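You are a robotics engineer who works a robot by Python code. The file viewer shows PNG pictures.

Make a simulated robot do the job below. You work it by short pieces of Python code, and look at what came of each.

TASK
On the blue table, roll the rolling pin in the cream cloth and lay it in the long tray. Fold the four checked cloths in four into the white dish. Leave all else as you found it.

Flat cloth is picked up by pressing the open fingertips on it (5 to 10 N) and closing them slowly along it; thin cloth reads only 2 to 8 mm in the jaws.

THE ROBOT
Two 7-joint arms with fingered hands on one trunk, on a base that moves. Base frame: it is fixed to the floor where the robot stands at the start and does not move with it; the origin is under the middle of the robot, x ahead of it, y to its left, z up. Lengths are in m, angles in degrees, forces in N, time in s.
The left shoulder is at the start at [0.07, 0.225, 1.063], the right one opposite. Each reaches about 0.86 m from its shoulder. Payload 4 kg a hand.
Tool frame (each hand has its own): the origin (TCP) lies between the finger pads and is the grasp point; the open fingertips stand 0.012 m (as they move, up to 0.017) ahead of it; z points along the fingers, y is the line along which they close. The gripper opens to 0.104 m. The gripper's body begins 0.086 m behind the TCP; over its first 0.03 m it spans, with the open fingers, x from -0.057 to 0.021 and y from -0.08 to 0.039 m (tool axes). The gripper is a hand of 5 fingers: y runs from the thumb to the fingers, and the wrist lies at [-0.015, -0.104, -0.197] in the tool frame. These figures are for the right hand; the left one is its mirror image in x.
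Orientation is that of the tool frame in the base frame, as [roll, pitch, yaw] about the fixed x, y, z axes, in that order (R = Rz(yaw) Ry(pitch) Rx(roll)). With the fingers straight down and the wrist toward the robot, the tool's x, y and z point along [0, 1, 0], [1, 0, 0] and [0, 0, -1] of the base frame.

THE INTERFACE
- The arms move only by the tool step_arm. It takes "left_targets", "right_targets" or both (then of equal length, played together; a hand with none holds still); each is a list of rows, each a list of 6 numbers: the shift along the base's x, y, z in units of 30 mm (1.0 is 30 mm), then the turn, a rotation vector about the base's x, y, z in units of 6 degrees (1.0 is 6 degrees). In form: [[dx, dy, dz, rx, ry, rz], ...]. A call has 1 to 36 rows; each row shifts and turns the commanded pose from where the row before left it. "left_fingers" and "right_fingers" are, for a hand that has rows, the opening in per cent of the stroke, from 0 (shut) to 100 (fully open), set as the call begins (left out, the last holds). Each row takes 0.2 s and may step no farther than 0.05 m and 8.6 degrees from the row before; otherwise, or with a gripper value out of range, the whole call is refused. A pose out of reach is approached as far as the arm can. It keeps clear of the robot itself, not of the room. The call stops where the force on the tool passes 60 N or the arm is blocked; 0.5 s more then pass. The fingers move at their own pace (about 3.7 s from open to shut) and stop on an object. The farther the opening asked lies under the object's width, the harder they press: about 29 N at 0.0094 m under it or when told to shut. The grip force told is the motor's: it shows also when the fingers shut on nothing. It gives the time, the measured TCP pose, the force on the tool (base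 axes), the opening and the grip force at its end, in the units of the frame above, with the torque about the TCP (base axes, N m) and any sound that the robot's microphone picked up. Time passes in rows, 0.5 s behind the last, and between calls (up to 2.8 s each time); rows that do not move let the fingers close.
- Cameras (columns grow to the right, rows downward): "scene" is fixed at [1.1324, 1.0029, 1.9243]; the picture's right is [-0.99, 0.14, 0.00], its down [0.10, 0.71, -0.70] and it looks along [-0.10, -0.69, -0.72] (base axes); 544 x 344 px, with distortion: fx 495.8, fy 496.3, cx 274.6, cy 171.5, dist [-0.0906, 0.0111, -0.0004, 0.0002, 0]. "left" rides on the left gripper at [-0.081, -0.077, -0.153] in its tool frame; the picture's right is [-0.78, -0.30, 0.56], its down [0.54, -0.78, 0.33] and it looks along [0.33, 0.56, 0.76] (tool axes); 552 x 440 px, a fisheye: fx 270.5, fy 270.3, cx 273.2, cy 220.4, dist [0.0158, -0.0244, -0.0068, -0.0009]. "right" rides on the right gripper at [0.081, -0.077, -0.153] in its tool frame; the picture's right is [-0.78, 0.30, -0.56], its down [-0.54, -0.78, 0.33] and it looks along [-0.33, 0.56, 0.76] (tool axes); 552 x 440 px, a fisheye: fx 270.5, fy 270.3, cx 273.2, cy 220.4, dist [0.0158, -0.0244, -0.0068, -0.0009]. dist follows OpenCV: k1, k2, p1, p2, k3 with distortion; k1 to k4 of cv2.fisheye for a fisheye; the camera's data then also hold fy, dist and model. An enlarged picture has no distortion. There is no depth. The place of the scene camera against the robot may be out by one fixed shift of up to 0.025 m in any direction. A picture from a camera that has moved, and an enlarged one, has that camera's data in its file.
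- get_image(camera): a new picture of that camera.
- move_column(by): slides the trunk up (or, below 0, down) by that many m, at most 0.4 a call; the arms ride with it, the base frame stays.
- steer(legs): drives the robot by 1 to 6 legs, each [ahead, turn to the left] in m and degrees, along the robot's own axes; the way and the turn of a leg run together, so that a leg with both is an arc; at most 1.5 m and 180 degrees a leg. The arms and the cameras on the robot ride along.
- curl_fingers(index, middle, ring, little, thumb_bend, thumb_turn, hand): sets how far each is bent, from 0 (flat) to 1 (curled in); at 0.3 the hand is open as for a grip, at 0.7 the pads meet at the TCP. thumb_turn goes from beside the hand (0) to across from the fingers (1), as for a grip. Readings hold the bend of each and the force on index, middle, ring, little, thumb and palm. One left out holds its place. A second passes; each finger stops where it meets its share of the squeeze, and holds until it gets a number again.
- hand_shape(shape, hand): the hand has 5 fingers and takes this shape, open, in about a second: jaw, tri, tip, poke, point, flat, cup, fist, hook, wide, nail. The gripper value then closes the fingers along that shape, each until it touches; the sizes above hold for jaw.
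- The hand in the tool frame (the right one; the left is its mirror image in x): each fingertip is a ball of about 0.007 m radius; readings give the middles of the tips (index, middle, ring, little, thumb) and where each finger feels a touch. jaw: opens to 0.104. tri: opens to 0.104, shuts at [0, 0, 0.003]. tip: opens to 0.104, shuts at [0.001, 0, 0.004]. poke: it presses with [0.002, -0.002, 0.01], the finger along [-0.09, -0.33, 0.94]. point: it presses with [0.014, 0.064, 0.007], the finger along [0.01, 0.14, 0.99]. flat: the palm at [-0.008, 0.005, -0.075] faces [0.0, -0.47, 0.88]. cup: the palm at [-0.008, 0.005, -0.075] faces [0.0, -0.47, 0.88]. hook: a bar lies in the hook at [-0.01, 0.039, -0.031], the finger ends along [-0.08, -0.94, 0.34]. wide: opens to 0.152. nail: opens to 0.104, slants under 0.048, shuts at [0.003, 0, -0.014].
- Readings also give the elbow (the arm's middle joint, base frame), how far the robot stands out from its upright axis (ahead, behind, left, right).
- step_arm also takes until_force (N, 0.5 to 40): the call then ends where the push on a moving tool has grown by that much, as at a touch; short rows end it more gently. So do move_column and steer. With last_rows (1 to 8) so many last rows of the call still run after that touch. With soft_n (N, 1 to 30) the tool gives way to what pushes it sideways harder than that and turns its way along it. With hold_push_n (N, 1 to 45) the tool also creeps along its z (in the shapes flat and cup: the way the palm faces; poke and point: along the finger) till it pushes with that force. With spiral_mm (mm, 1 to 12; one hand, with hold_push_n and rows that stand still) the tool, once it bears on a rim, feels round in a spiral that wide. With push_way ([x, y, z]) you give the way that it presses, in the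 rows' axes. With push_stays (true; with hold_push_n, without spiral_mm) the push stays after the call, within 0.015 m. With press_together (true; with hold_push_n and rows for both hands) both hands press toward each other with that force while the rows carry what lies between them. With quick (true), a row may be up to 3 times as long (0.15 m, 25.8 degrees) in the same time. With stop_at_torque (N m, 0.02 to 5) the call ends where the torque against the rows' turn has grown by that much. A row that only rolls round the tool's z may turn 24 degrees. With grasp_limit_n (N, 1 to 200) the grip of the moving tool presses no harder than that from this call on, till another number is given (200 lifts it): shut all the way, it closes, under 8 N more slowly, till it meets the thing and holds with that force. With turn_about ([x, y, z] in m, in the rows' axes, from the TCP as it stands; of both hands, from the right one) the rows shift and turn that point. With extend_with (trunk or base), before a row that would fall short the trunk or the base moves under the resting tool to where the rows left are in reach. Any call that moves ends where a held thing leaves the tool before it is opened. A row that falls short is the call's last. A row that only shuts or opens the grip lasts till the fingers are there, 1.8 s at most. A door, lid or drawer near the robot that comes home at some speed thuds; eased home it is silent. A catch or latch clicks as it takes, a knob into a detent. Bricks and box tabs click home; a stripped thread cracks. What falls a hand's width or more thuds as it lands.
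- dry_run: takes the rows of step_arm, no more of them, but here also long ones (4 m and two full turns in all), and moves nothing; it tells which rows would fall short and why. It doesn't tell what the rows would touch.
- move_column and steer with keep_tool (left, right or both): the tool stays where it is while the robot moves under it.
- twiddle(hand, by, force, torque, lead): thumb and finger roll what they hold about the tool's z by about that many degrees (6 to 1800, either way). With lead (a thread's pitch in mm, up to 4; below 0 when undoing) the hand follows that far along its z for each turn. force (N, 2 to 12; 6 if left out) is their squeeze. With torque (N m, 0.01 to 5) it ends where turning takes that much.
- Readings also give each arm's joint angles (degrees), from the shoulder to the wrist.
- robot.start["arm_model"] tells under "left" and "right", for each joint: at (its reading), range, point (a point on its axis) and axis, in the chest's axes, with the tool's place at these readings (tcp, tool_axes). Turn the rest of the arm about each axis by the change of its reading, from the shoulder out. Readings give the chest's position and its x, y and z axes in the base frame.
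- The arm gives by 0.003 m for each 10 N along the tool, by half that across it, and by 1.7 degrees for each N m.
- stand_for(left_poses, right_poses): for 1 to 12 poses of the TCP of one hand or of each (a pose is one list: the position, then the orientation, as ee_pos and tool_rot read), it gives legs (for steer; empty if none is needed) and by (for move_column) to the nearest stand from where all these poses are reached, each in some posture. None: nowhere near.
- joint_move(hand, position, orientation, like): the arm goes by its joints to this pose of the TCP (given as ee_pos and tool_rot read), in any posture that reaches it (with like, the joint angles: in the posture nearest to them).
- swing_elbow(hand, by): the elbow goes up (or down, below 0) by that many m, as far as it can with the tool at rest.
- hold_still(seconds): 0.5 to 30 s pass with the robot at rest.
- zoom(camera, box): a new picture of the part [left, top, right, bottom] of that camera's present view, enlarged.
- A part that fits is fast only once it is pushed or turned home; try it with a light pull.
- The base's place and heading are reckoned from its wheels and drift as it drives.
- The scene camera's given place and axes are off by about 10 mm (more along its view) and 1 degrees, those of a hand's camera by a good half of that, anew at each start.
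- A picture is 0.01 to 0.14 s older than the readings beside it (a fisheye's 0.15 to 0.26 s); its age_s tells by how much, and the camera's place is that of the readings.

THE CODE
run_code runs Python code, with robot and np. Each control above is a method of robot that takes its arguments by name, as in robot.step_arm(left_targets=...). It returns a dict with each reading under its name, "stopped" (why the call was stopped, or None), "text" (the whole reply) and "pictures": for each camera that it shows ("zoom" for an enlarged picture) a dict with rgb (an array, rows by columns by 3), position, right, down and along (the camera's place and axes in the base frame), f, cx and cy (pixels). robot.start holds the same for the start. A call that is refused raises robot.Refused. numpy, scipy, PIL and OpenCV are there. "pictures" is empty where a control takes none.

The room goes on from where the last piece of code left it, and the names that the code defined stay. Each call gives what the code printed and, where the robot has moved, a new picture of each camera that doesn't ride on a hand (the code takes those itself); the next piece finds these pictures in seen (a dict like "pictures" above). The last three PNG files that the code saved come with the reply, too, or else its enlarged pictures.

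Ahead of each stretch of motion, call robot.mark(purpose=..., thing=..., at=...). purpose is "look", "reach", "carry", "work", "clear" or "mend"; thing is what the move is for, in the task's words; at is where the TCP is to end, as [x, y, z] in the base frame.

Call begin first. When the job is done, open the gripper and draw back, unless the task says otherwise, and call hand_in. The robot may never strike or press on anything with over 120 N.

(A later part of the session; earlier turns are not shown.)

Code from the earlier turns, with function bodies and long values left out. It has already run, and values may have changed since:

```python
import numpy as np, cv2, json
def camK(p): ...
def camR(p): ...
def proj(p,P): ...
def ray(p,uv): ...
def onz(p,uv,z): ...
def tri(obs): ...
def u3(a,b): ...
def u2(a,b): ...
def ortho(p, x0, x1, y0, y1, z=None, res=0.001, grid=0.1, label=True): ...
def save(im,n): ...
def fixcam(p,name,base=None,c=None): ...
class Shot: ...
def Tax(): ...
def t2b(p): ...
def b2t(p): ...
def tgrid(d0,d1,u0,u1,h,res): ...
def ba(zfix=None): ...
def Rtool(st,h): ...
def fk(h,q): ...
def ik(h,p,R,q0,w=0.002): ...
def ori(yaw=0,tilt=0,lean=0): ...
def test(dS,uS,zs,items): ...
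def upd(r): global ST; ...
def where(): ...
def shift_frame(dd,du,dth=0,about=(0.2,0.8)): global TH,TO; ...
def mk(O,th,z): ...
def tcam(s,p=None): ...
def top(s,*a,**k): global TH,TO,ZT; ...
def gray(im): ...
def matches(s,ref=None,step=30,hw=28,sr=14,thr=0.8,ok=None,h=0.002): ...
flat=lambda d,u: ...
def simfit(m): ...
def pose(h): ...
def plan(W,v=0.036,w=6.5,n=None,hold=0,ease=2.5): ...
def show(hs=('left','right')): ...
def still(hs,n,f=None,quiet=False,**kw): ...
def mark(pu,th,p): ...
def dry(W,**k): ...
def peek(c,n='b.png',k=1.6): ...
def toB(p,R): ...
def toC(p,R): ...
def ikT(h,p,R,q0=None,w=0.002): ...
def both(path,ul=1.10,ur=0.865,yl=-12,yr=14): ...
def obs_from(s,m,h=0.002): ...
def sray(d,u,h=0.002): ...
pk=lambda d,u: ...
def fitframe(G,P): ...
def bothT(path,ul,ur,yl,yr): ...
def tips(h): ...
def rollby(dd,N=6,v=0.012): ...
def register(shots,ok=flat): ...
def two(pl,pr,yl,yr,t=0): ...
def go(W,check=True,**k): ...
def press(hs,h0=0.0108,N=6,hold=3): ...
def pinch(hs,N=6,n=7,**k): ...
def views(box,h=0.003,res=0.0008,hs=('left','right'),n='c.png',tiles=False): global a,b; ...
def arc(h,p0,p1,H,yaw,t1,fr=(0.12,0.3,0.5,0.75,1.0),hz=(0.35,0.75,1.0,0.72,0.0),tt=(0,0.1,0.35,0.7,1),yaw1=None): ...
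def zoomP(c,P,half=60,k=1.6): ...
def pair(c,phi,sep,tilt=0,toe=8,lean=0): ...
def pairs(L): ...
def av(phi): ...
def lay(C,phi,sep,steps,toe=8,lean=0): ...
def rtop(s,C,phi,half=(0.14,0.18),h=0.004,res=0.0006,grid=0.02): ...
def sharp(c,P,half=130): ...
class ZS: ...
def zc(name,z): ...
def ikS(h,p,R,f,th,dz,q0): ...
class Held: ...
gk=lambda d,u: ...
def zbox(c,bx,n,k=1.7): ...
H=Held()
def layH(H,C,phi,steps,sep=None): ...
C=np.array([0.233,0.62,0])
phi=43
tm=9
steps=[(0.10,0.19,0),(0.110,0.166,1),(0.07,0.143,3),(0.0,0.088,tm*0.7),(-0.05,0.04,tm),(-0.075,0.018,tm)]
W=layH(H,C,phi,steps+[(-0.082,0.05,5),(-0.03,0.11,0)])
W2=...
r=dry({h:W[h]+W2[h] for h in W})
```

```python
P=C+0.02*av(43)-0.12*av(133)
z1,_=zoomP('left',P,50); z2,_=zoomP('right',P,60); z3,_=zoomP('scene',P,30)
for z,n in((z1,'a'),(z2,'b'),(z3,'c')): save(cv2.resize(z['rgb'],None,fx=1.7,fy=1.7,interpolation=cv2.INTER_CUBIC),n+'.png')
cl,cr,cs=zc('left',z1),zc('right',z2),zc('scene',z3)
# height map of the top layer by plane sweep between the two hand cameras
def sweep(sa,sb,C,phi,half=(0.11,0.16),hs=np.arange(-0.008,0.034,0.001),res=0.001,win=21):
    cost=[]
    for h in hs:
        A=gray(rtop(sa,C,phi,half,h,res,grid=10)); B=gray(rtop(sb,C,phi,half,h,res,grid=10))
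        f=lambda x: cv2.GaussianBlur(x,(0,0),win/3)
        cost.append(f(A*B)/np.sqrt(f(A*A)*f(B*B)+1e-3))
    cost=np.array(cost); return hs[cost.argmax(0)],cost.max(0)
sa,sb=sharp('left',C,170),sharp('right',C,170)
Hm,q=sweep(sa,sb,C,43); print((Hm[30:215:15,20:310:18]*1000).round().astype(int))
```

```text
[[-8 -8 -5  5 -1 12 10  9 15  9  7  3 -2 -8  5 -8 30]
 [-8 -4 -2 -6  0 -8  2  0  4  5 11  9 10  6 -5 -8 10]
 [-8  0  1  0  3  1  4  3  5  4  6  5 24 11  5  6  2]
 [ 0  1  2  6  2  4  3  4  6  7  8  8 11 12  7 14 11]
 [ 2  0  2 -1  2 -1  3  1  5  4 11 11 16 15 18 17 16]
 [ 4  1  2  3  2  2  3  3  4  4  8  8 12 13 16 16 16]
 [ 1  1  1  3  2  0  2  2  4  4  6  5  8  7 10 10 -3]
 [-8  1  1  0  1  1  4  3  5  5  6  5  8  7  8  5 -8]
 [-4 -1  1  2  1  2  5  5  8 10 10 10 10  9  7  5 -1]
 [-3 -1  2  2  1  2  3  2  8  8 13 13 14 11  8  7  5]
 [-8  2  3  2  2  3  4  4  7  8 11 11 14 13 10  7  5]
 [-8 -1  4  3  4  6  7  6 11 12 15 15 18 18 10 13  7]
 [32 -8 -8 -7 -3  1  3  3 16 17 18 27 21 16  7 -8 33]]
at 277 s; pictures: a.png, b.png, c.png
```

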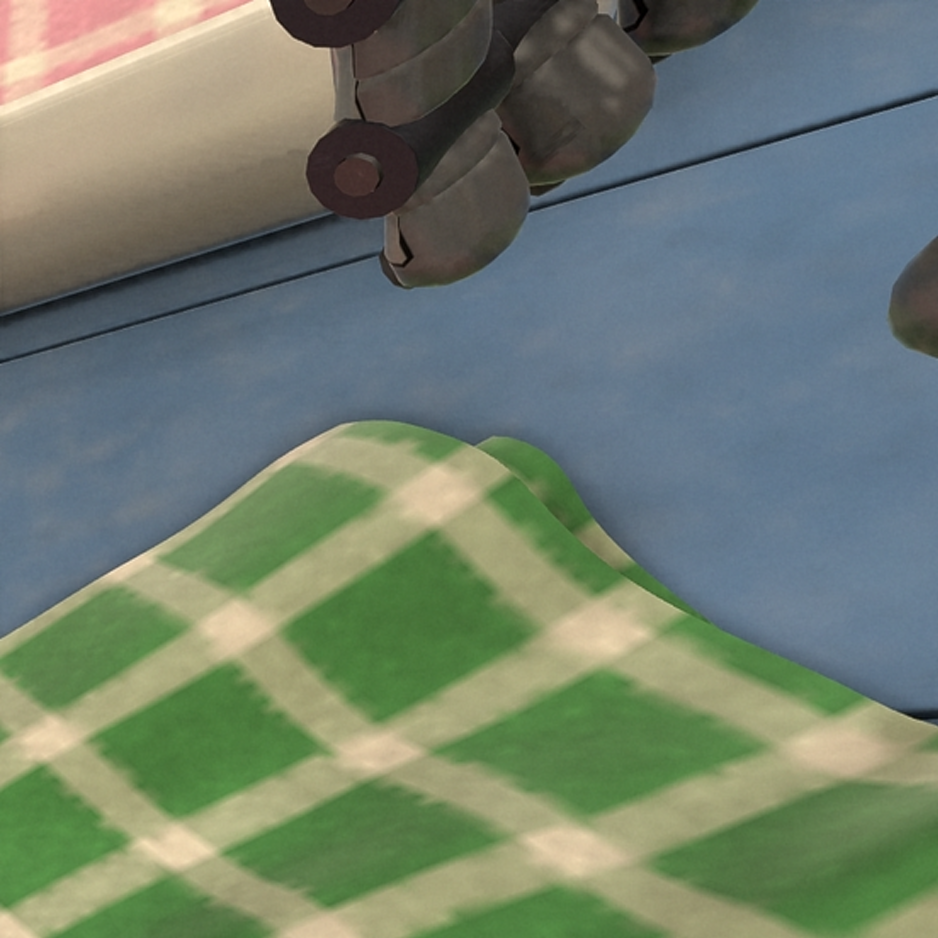

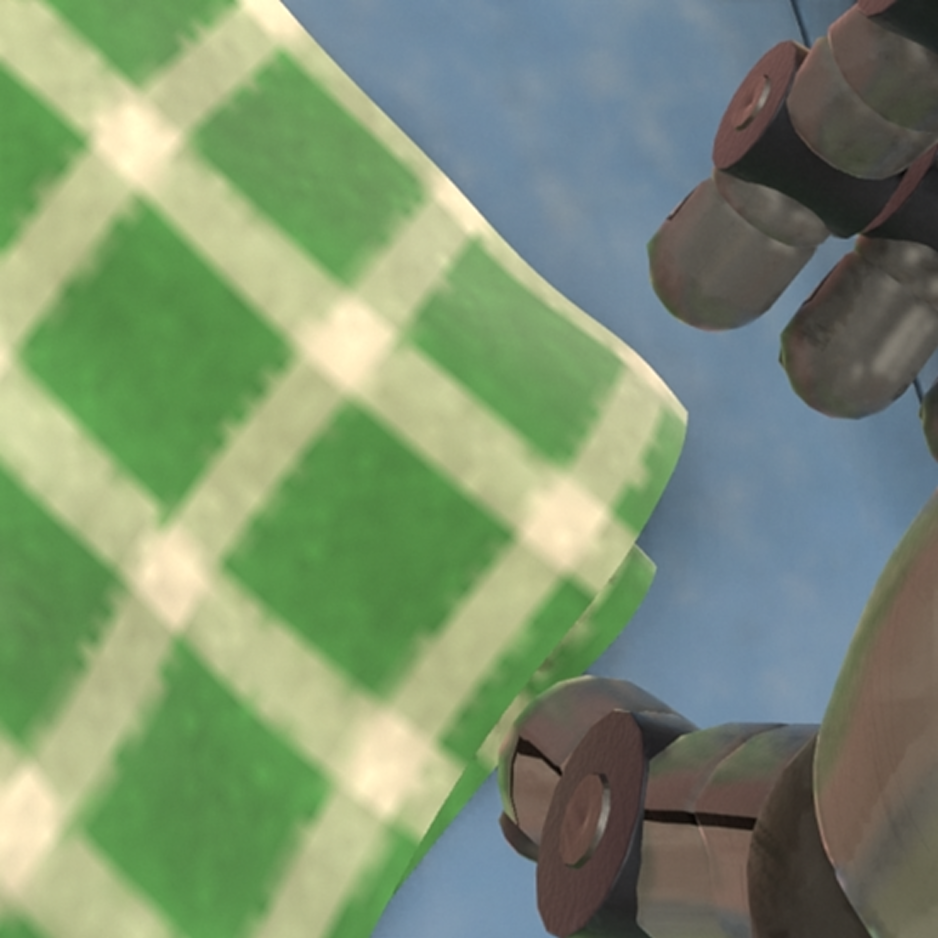

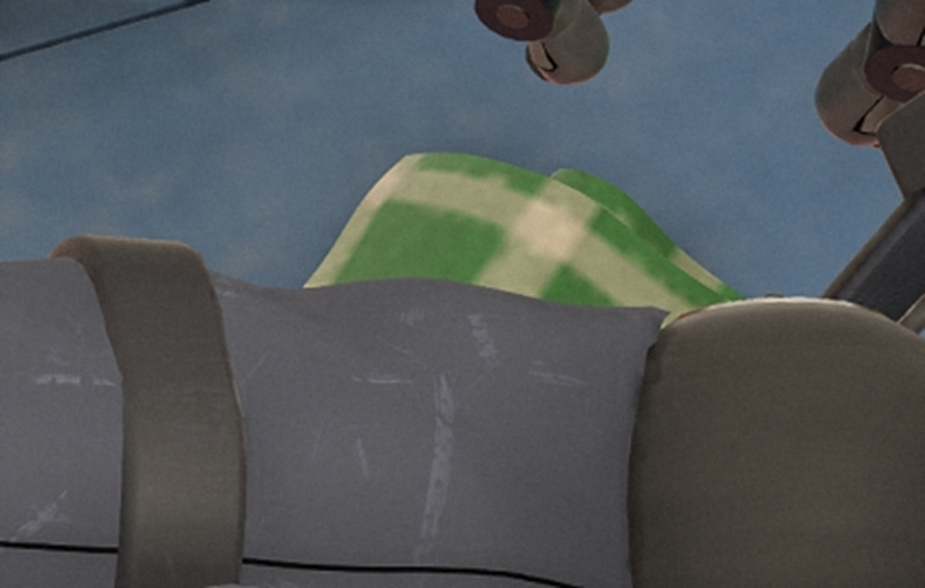

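```python
def FP(C,phi,a_,l_,h=0): return np.array([C[0],C[1],0])+a_*av(phi)+l_*av(phi+90)+[0,0,h]
mark('reach','green checked cloth',FP(C,43,-0.056,-0.007,0.013))
W=pairs([(C+[0,-0.01,0.105],5,0.18,3,10,3)])
W['left']+=[(FP(C,43,0.065,-0.007,0.07),ori(-50,2,-7)),(FP(C,43,0.066,-0.007,0.035),ori(-57,2,-7))]
W['right']+=[(FP(C,43,-0.062,-0.007,0.06),ori(-25,3,9)),(FP(C,43,-0.056,-0.007,0.017),ori(-32,3,9))]
go(W,v=0.03,w=7.5,f={'left':45,'right':42})
press(['right'],h0=0.0135,N=3,hold=3)
pr,Rr=pose('right')
mark('work','green checked cloth',pr-0.017*av(43))
go({'right':[(pr-0.017*av(43),Rr)]},n=5,hold_push_n=3)
a=peek('left','a.png'); b=peek('right','b.png')
save(np.hstack([rtop(sharp(c,C,200),C,43,h=0.001) for c in('left','right')]),'c.png')
```

```text
["left joints allow a turn about the tool's z of: [360.0, -180.0]", "right joints allow a turn about the tool's z of: [10.0, -250.0]"]
left p [0.2868 0.66   0.0339] yaw/tilt/lean [-57.    1.8  -7.2] w 0.0458 gf 0.1 F [ 0.5 -0.1  1.6] ff [0.1, 0.0, 0.0, 0.0, 0.0, 0.0] q [  95   30 -145   92   10   10   82]
right p [0.1972 0.5772 0.0165] yaw/tilt/lean [-31.7   2.9   9. ] w 0.0428 gf 0.1 F [ 0.7 -1.7  0.4] ff [0.0, 0.0, 0.1, 0.0, 0.1, 0.0] q [  30    4  -82   99  -10 -112  118]
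t 280.3 chest z 1.2619
["right joints allow a turn about the tool's z of: [10.0, -250.0]"]
right p [0.1974 0.5773 0.0115] yaw/tilt/lean [-31.6   2.7   9.2] w 0.0443 gf 0.1 F [-0.4 -1.   4.1] ff [0.0, 0.0, 0.0, 0.1, 0.0, 0.0] q [  29    4  -82   98  -10 -111  118]
t 281.8 chest z 1.2619
["right joints allow a turn about the tool's z of: [20.0, -250.0]"]
right p [0.1863 0.5669 0.0115] yaw/tilt/lean [-31.6   2.7   9.4] w 0.0443 gf 0.1 F [ 2.1 -0.5  6.8] ff [0.0, 0.0, 0.0, 0.0, 0.0, 0.0] q [  28    5  -82  101  -11 -112  118]
t 283.3 chest z 1.2619
at 283 s; pictures: scene, a.png, b.png, c.png
```

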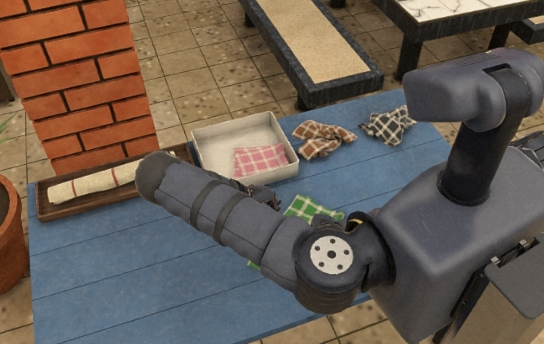

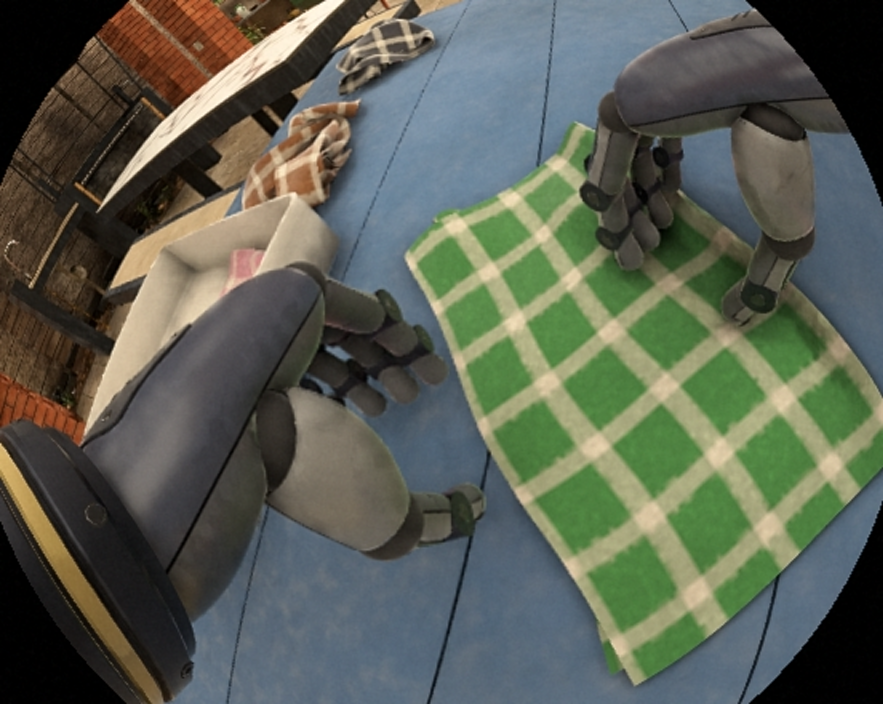

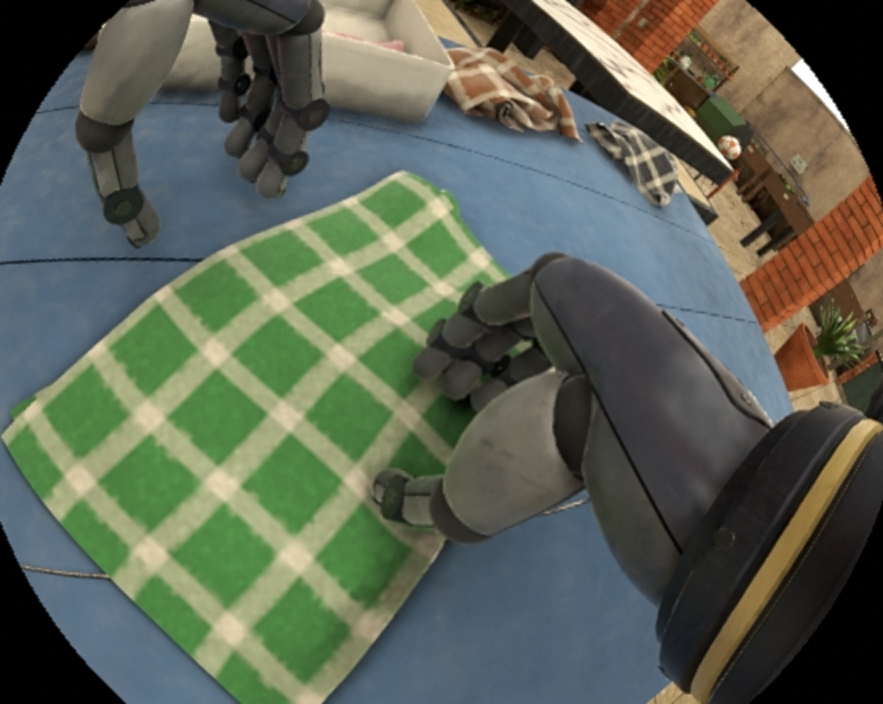

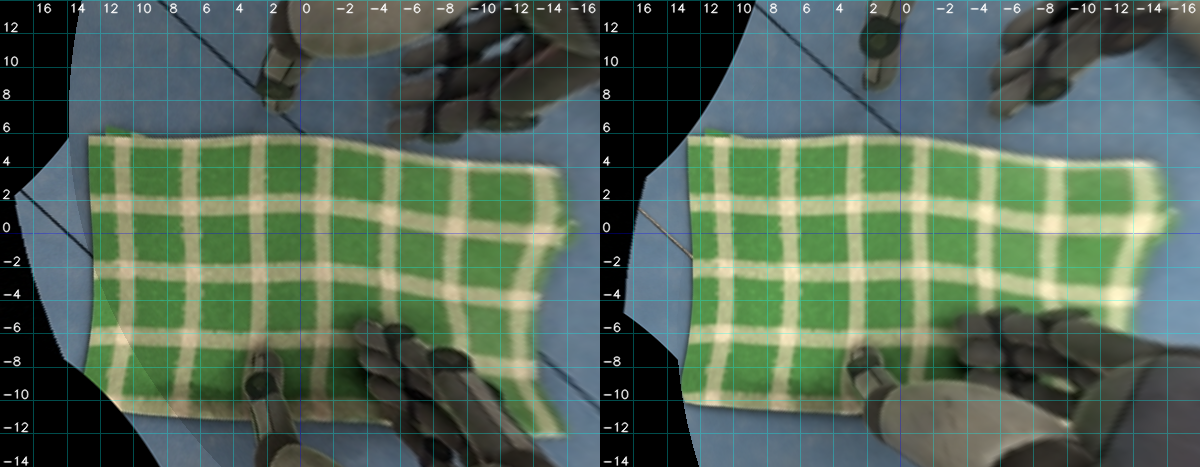

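```python
mark('reach','green checked cloth',FP(C,43,0.030,-0.006,0.013))
go({'left':[(FP(C,43,0.031,-0.006,0.028),ori(-61,3,-9)),(FP(C,43,0.031,-0.006,0.016),ori(-61,3,-9))]},n=6,f={'left':52})
print((tips('left')-C)@np.array([av(43),av(133),[0,0,1]]).T)
press(['left','right'],h0=0.0118,N=7,hold=3); pinch(['left','right'],N=7,n=10)
a=peek('left','a.png'); b=peek('right','b.png')
save(np.hstack([rtop(sharp(c,C,200),C,43,h=0.001) for c in('left','right')]),'c.png')
```

```text
["left joints allow a turn about the tool's z of: [360.0, -180.0]"]
left p [0.259  0.6365 0.0161] yaw/tilt/lean [-60.8   2.7  -9. ] w 0.0526 gf 0.1 F [-0.2 -0.2  1.8] ff [0.0, 0.0, 0.0, 0.0, 0.0, 0.0] q [  91   29 -143   94    9   10   80]
t 284.9 chest z 1.2619
[[ 0.0158 -0.0366  0.0147]
 [ 0.0322 -0.0409  0.0121]
 [ 0.0488 -0.0458  0.0139]
 [ 0.0638 -0.0509  0.023 ]
 [ 0.0384  0.0289  0.0119]]
["left joints allow a turn about the tool's z of: [360.0, -180.0]", "right joints allow a turn about the tool's z of: [20.0, -250.0]"]
left p [0.2598 0.6362 0.0136] yaw/tilt/lean [-60.8   2.5  -8.9] w 0.053 gf 0.1 F [-0.7  0.3  7.3] ff [0.0, 0.1, 0.0, 0.0, 0.1, 0.0] q [  91   29 -143   93    9   10   80]
right p [0.1855 0.5665 0.012 ] yaw/tilt/lean [-31.7   2.6   9.4] w 0.0431 gf 0.0 F [ 2.4 -1.2  7.7] ff [0.0, 0.0, 0.0, 0.0, 0.1, 0.0] q [  28    5  -82  101  -11 -112  118]
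t 286.1 chest z 1.262
["left joints allow a turn about the tool's z of: [360.0, -180.0]", "right joints allow a turn about the tool's z of: [20.0, -250.0]"]
left p [0.2598 0.6362 0.0127] yaw/tilt/lean [-60.8   2.8  -8.9] w 0.0 gf 28.7 F [-0.7  1.   7.5] ff [0.0, 0.0, 0.1, 0.0, 0.0, 0.1] q [  90   29 -143   93    9   10   79]
right p [0.1856 0.5664 0.0121] yaw/tilt/lean [-32.    3.2   9.5] w 0.0 gf 29.1 F [ 1.4 -0.1  7.5] ff [0.0, 0.0, 0.0, 0.0, 0.0, 0.0] q [  28    5  -82  101  -12 -113  118]
t 290.6 chest z 1.2619
left [[-0.0066, 0.0035, 0.0051], [0.0085, 0.0006, 0.0031], [0.0276, -0.0004, 0.0002], [-0.0025, -0.0105, 0.0035]]
right [[0.0074, 0.0062, 0.0047], [-0.0083, 0.0054, 0.0039], [-0.027, 0.0004, -0.0016], [0.0014, -0.0073, 0.0029]]
at 291 s; pictures: scene, a.png, b.png, c.png
```

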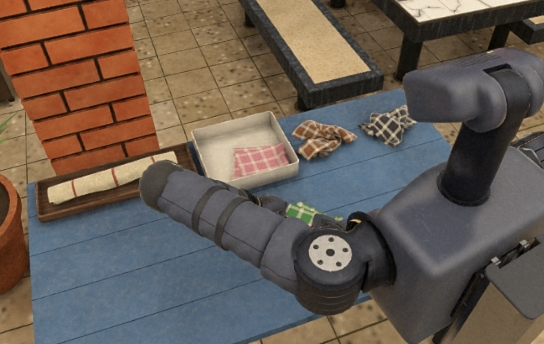

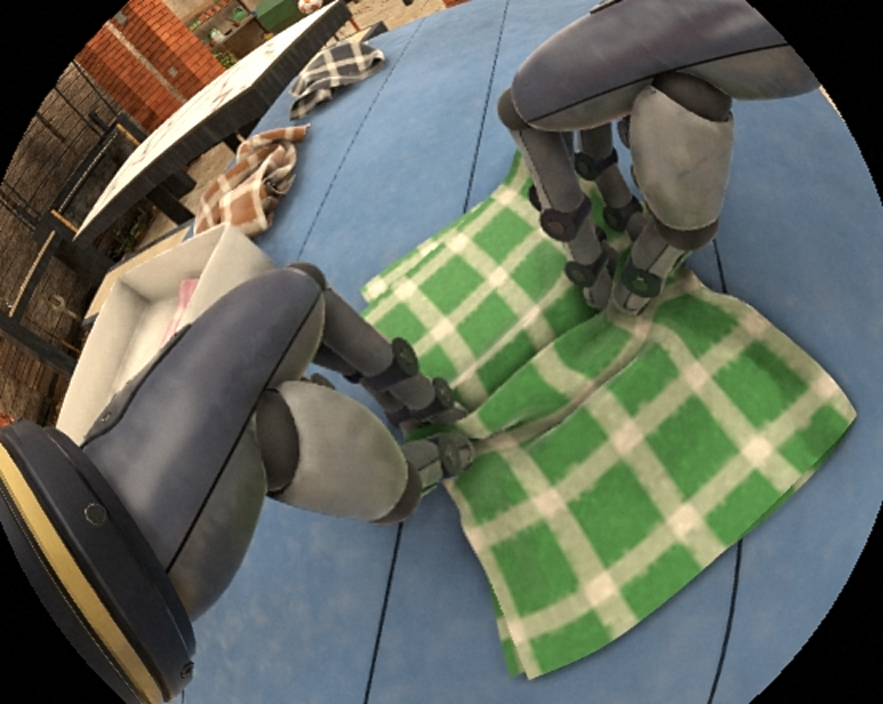

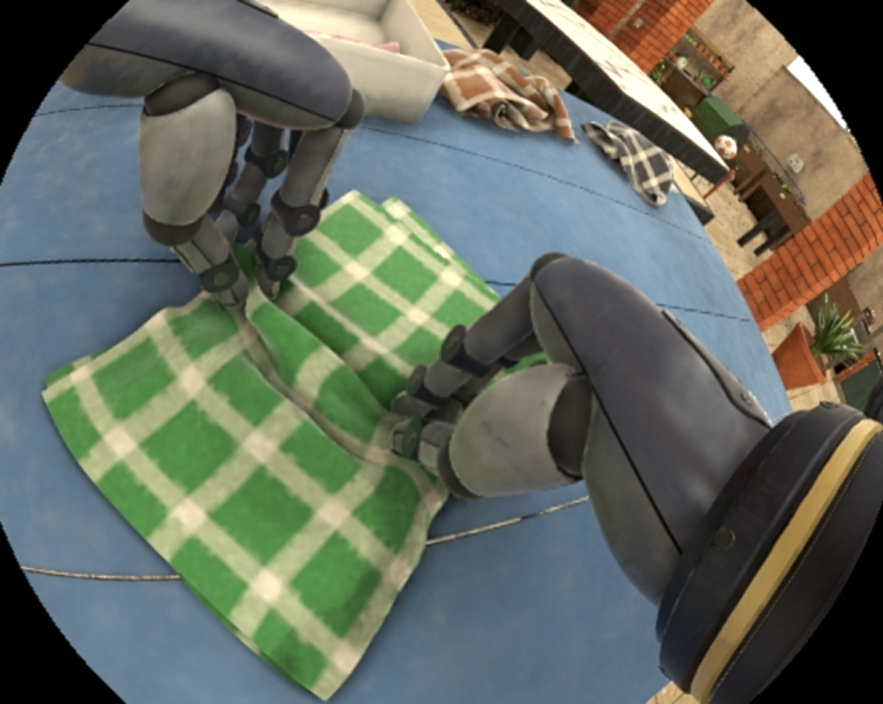

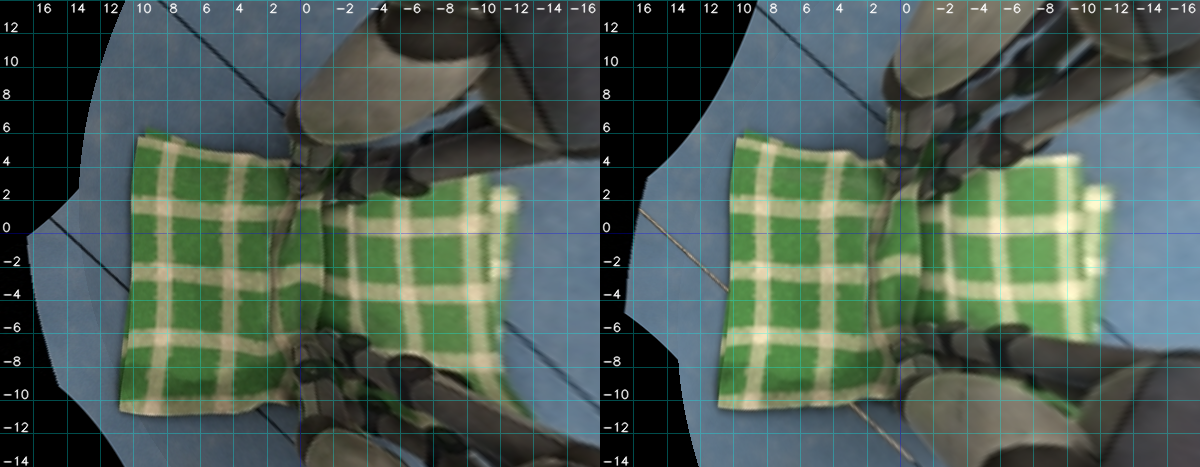

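```python
H=Held(); print(H.c,H.phi,H.sep)
mark('carry','green checked cloth',[0.51,0.70,0.04])
go(H.at([(H.c+[0.003,0,0.055],H.phi+2,0,H.sep-0.002)]),v=0.014)
a=peek('left','a.png'); b=peek('right','b.png')
```

```text
[0.2227 0.6013 0.0124] -46.721313517752606 0.1018866036336474
["left joints allow a turn about the tool's z of: [360.0, -170.0]", "right joints allow a turn about the tool's z of: [10.0, -140.0]"]
left p [0.2602 0.6369 0.0654] yaw/tilt/lean [-59.1   2.9  -8.9] w 0.0 gf 29.5 F [ 0.   0.  -0.5] ff [0.0, 0.1, 0.0, 0.0, 0.1, 0.0] q [ 100   30 -146  100   11    8   83]
right p [0.1898 0.5646 0.0639] yaw/tilt/lean [-29.8   2.8   9.2] w 0.0 gf 28.8 F [-1.2  0.  -2.9] ff [0.0, 0.0, 0.0, 0.1, 0.1, 0.1] q [  19    2  -70  108  -24 -115   99]
t 292.3 chest z 1.2632
at 292 s; pictures: scene, a.png, b.png
```

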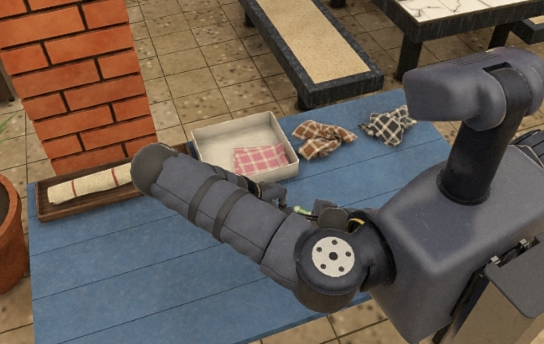

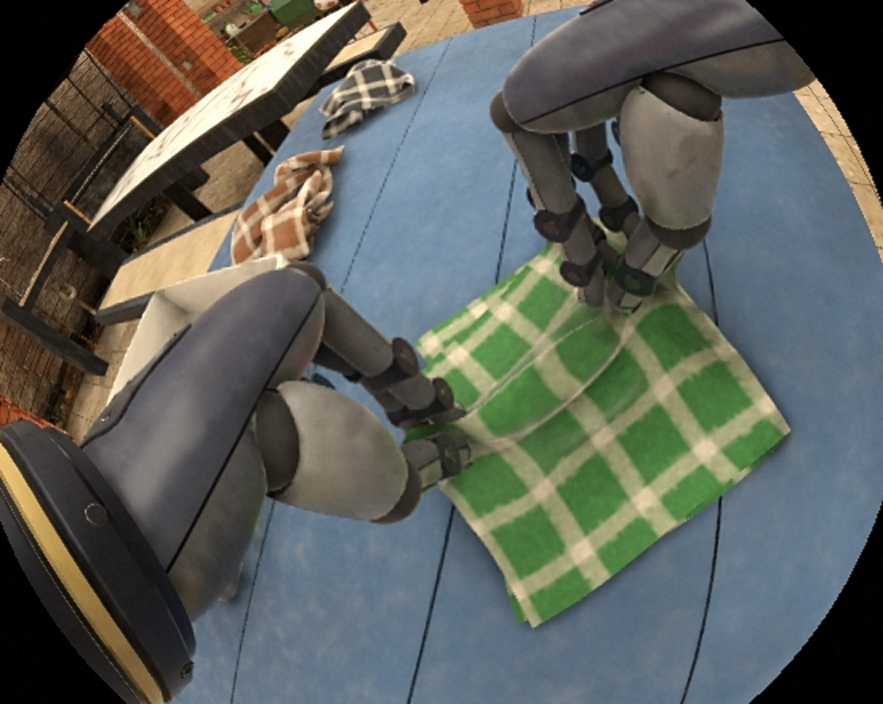

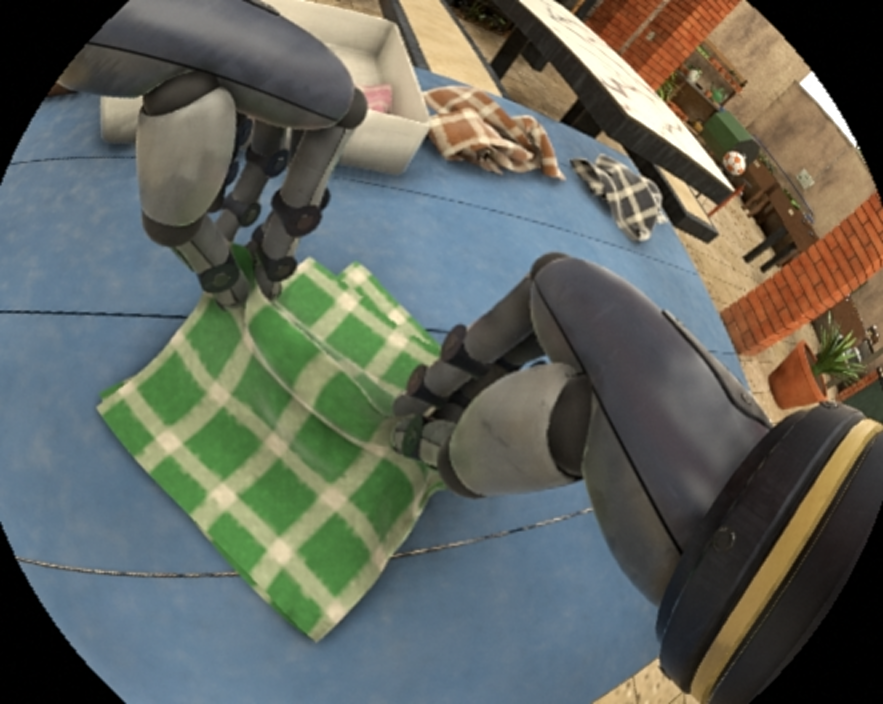

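```python
go(H.at([([0.27,0.605,0.15],-30,3,0.10),([0.38,0.625,0.215],-10,12,0.10),([0.54,0.645,0.21],2,22,0.10)]),v=0.028)
P=[0.54,0.645,0.13]
z1,_=zoomP('left',P,110); z2,_=zoomP('right',P,110); z3,_=zoomP('scene',P,45)
for z,n in((z1,'a'),(z2,'b'),(z3,'c')): save(cv2.resize(z['rgb'],None,fx=1.7,fy=1.7,interpolation=cv2.INTER_CUBIC),n+'.png')
cl,cr,cs=zc('left',z1),zc('right',z2),zc('scene',z3)
```

```text
["left joints allow a turn about the tool's z of: [70.0, 0.0]", "right joints allow a turn about the tool's z of: [70.0, -90.0]"]
left p [0.5385 0.6945 0.209 ] yaw/tilt/lean [-13.6  24.1  -3. ] w 0.0 gf 29.2 F [-0.1 -0.1 -0.2] ff [0.1, 0.0, 0.0, 0.0, 0.0, 0.0] q [  42    6  -14   75 -152   55  170]
right p [0.5426 0.5952 0.2092] yaw/tilt/lean [17.7 24.6  3.5] w 0.0 gf 29.2 F [-0.7 -1.6 -1.2] ff [0.0, 0.0, 0.1, 0.1, 0.0, 0.0] q [ 54   8 -51  74   7 -55  45]
t 299.3 chest z 1.2625
at 300 s; pictures: scene, a.png, b.png, c.png
```

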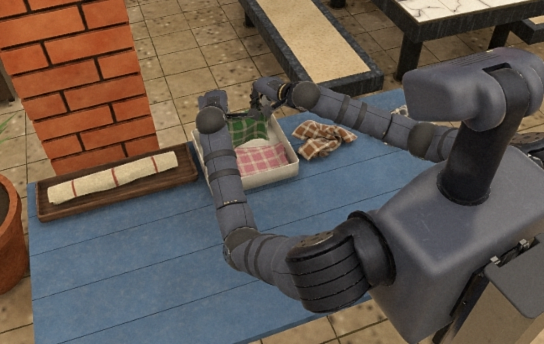

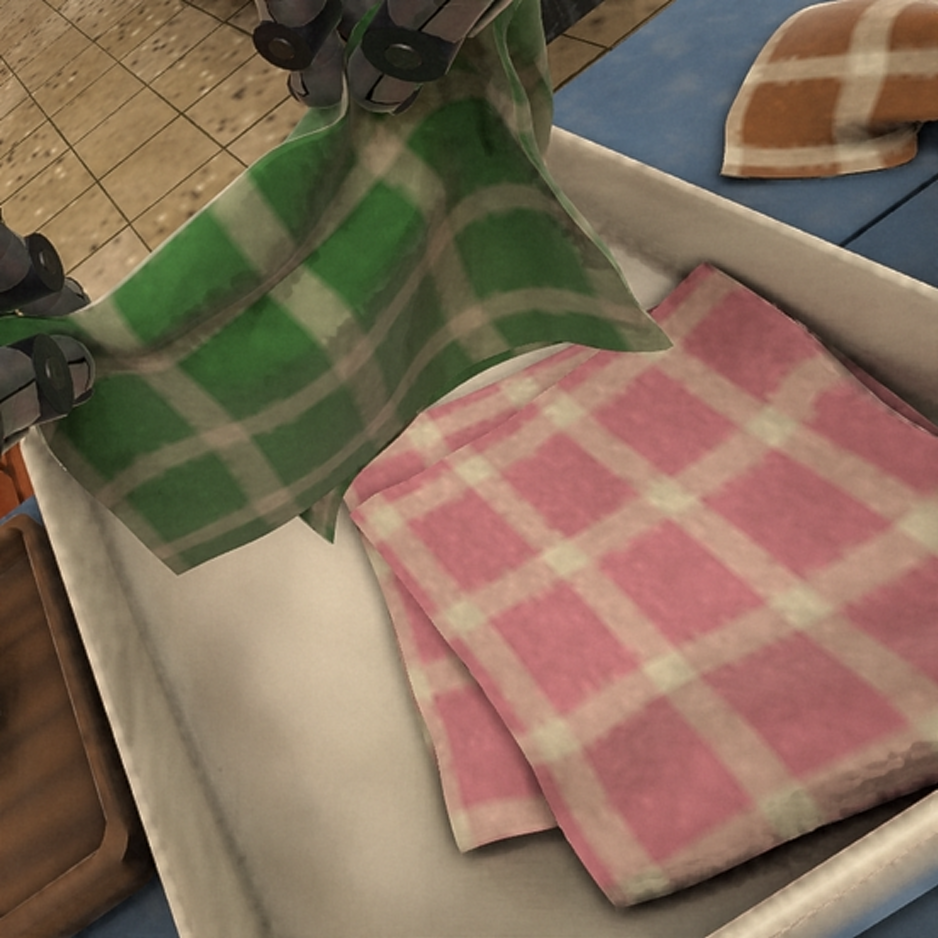

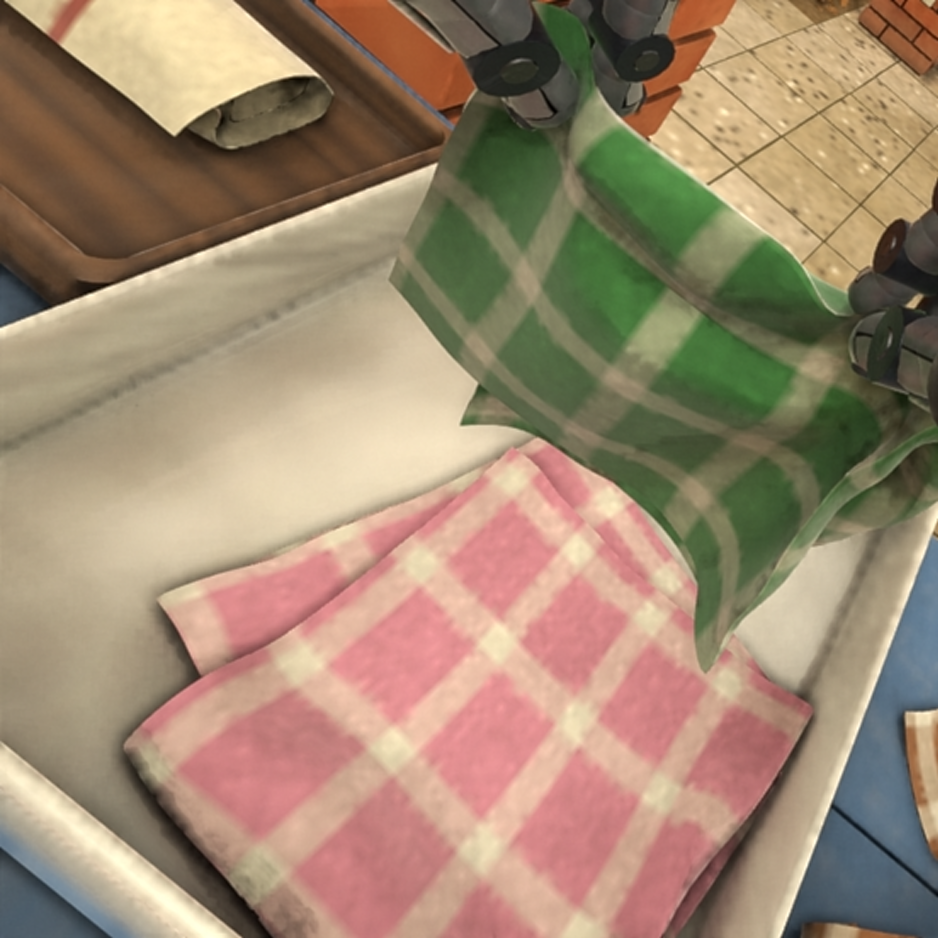

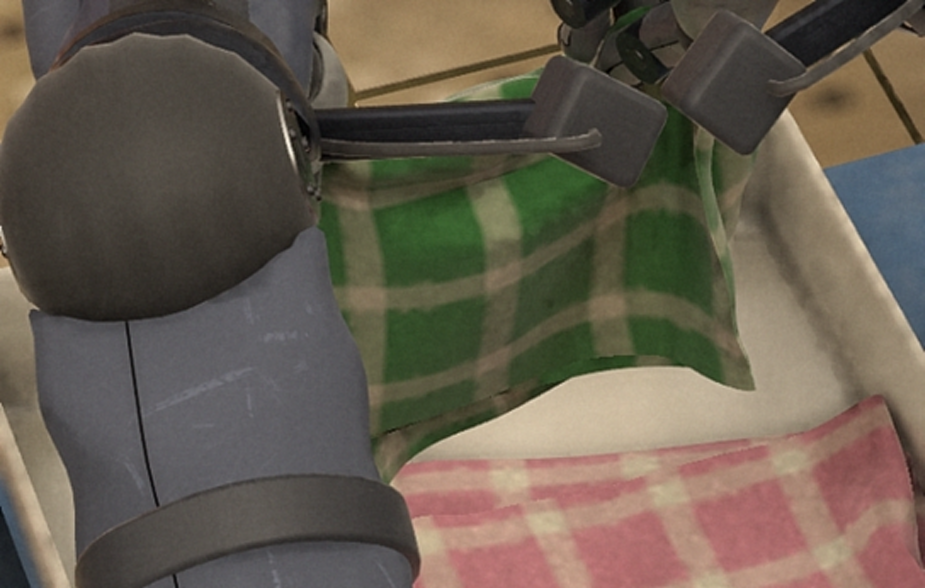

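```python
k=1/1.7
for n,pl,pr in [('inner tip',(333,543),(461,424)),('outer left',(178,575),(389,280)),('fold corner',(672,348),(707,672)),('pink fold',(618,905),(124,748))]:
    print(n,tri([(cl,np.array(pl)*k),(cr,np.array(pr)*k)]))
H=Held(); print(H.c,H.phi,H.sep)
W=H.at([([0.62,0.65,0.185],2,5),([0.652,0.65,0.155],2,9),([0.635,0.65,0.136],2,8),([0.60,0.65,0.118],2,3),([0.55,0.65,0.078],2,-6),([0.512,0.65,0.04],2,-14)]); dry(W)
```

```text
inner tip (array([0.5416, 0.6771, 0.0629]), [0.0003, 0.0003])
outer left (array([0.5452, 0.7214, 0.0917]), [0.0009, 0.0009])
fold corner (array([0.5195, 0.5676, 0.0848]), [0.0009, 0.0009])
pink fold (array([0.4538, 0.6751, 0.0066]), [0.0002, 0.0002])
[0.5405 0.6448 0.2091] 2.400143235755692 0.09941051252256966
left hand would fall short: row 2 (row 2: the arm is stretched; short by 0.004 m and 0.0 degrees; another posture of the arm reaches the last pose; with extend_with the robot looks for a place from which the rows are in reach)
at 300 s; pictures: scene
```

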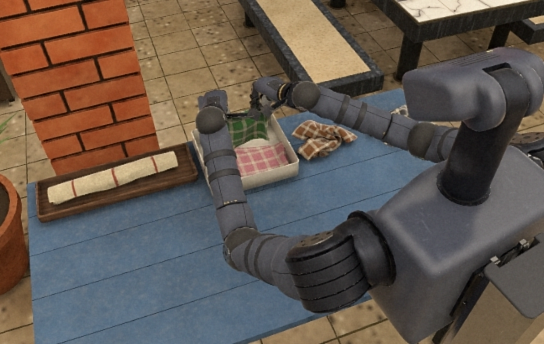

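```python
W=H.at([([0.615,0.648,0.19],2,6),([0.647,0.648,0.160],2,10),([0.632,0.648,0.138],2,8),([0.602,0.648,0.120],2,3),([0.552,0.648,0.076],2,-6),([0.515,0.648,0.040],2,-14),([0.508,0.648,0.030],2,-15)])
go(W,v=0.018)
a=peek('left','a.png'); b=peek('right','b.png')
```

```text
["left joints allow a turn about the tool's z of: [40.0, -10.0]", "right joints allow a turn about the tool's z of: [50.0, -20.0]"]
left p [0.5063 0.698  0.0308] yaw/tilt/lean [-12.7   9.9  -7.4] w 0.0 gf 28.7 F [ 2.6 -0.4  1.2] ff [0.0, 0.0, 0.0, 0.0, 0.0, 0.0] q [  39    6  -18   54 -145   46  164]
right p [0.5092 0.5986 0.0308] yaw/tilt/lean [16.2 10.   7.5] w 0.0 gf 29.1 F [ 0.7 -1.   0.9] ff [0.0, 0.1, 0.1, 0.1, 0.0, 0.0] q [ 52   5 -66  52  18 -41  53]
t 304.0 chest z 1.2634
at 304 s; pictures: scene, a.png, b.png
```

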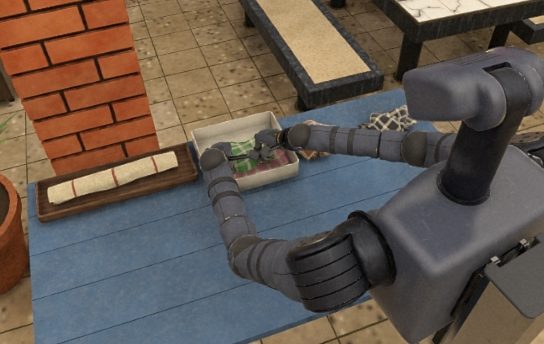

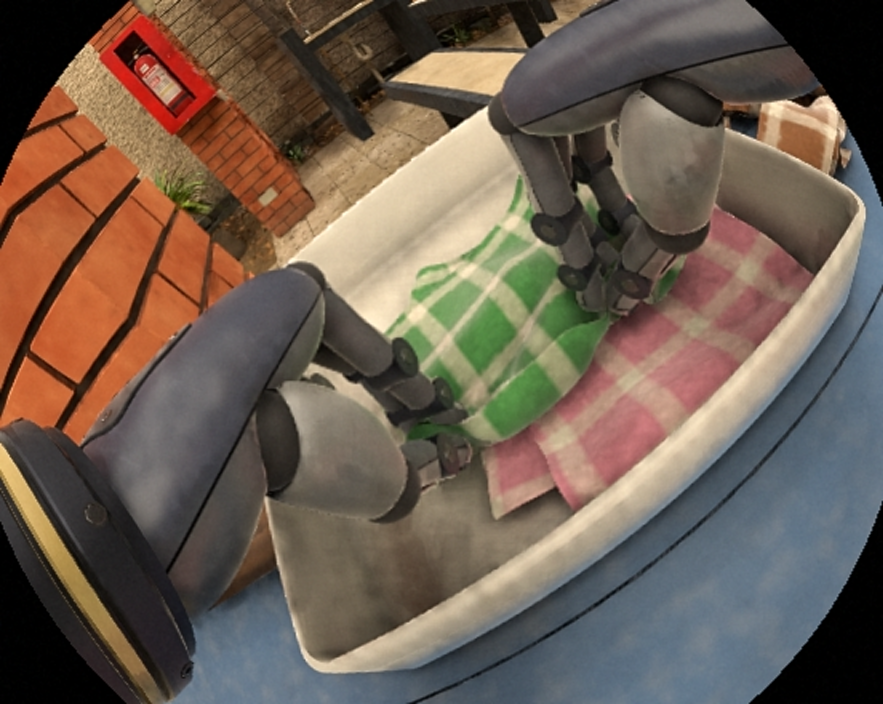

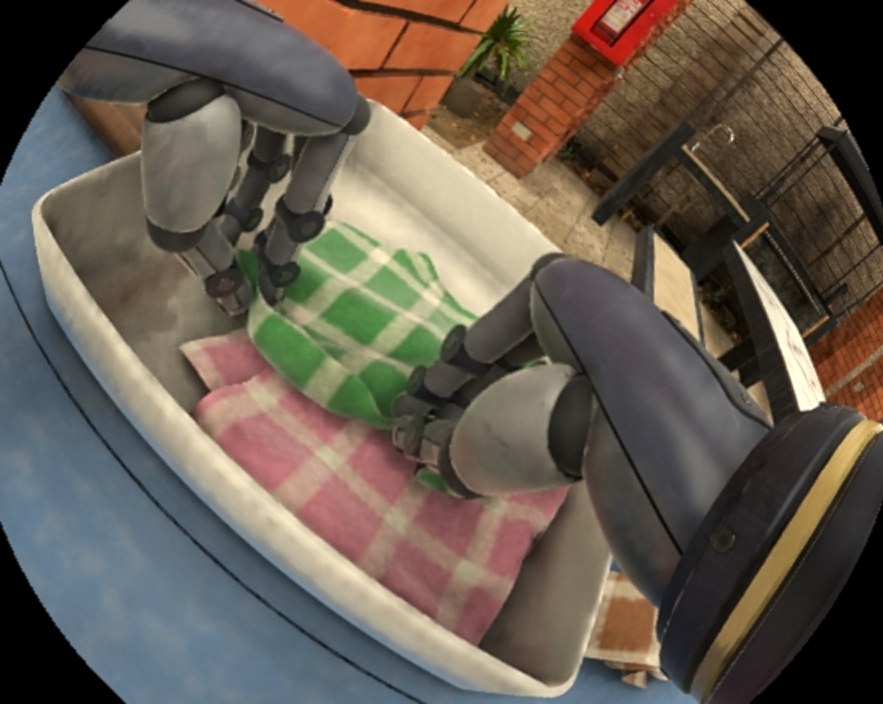

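```python
mark('clear','green checked cloth',[0.49,0.71,0.14])
go(H.at([([0.510,0.648,0.034],2,-17,0.102)]),n=8,f={'left':36,'right':36})
go(H.at([([0.508,0.648,0.085],2,-17,0.106)]),v=0.014,quiet=True)
a=peek('left','a.png')
go(H.at([([0.47,0.64,0.145],2,-17,0.19)]),v=0.025)
P=[0.55,0.64,0.02]
z1,_=zoomP('left',P,85); z2,_=zoomP('right',P,90); z3,_=zoomP('scene',P,45)
for z,n in((z1,'a'),(z2,'b'),(z3,'c')): save(cv2.resize(z['rgb'],None,fx=1.7,fy=1.7,interpolation=cv2.INTER_CUBIC),n+'.png')
cl,cr,cs=zc('left',z1),zc('right',z2),zc('scene',z3)
```

```text
["left joints allow a turn about the tool's z of: [30.0, -10.0]", "right joints allow a turn about the tool's z of: [50.0, -20.0]"]
left p [0.5086 0.6986 0.0333] yaw/tilt/lean [-12.6   7.6  -7.4] w 0.0384 gf 0.1 F [ 0.6 -0.5 -0.4] ff [0.1, 0.1, 0.0, 0.1, 0.0, 0.1] q [  41    6  -18   52 -146   48  165]
right p [0.5119 0.5974 0.0334] yaw/tilt/lean [16.1  7.9  7.9] w 0.0378 gf 0.0 F [-0.3 -1.5 -0.8] ff [0.0, 0.1, 0.0, 0.0, 0.0, 0.0] q [ 53   4 -66  51  22 -42  50]
t 306.0 chest z 1.2634
["left joints allow a turn about the tool's z of: [40.0, 0.0]", "right joints allow a turn about the tool's z of: [60.0, -30.0]"]
["left joints allow a turn about the tool's z of: [70.0, -10.0]", "right joints allow a turn about the tool's z of: [110.0, -100.0]"]
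left p [0.4669 0.7347 0.145 ] yaw/tilt/lean [-13.    7.7  -7.7] w 0.0384 gf 0.1 F [ 1.2 -0.5 -0.2] ff [0.0, 0.1, 0.1, 0.1, 0.0, 0.0] q [  38   13  -14   78 -145   70  172]
right p [0.4729 0.5446 0.145 ] yaw/tilt/lean [16.1  8.1  8. ] w 0.0378 gf 0.0 F [ 1.3 -0.1 -0.7] ff [0.1, 0.0, 0.0, 0.1, 0.0, 0.0] q [ 55  21 -62  84  27 -62  53]
t 309.6 chest z 1.2634
at 310 s; pictures: scene, a.png, b.png, c.png
```

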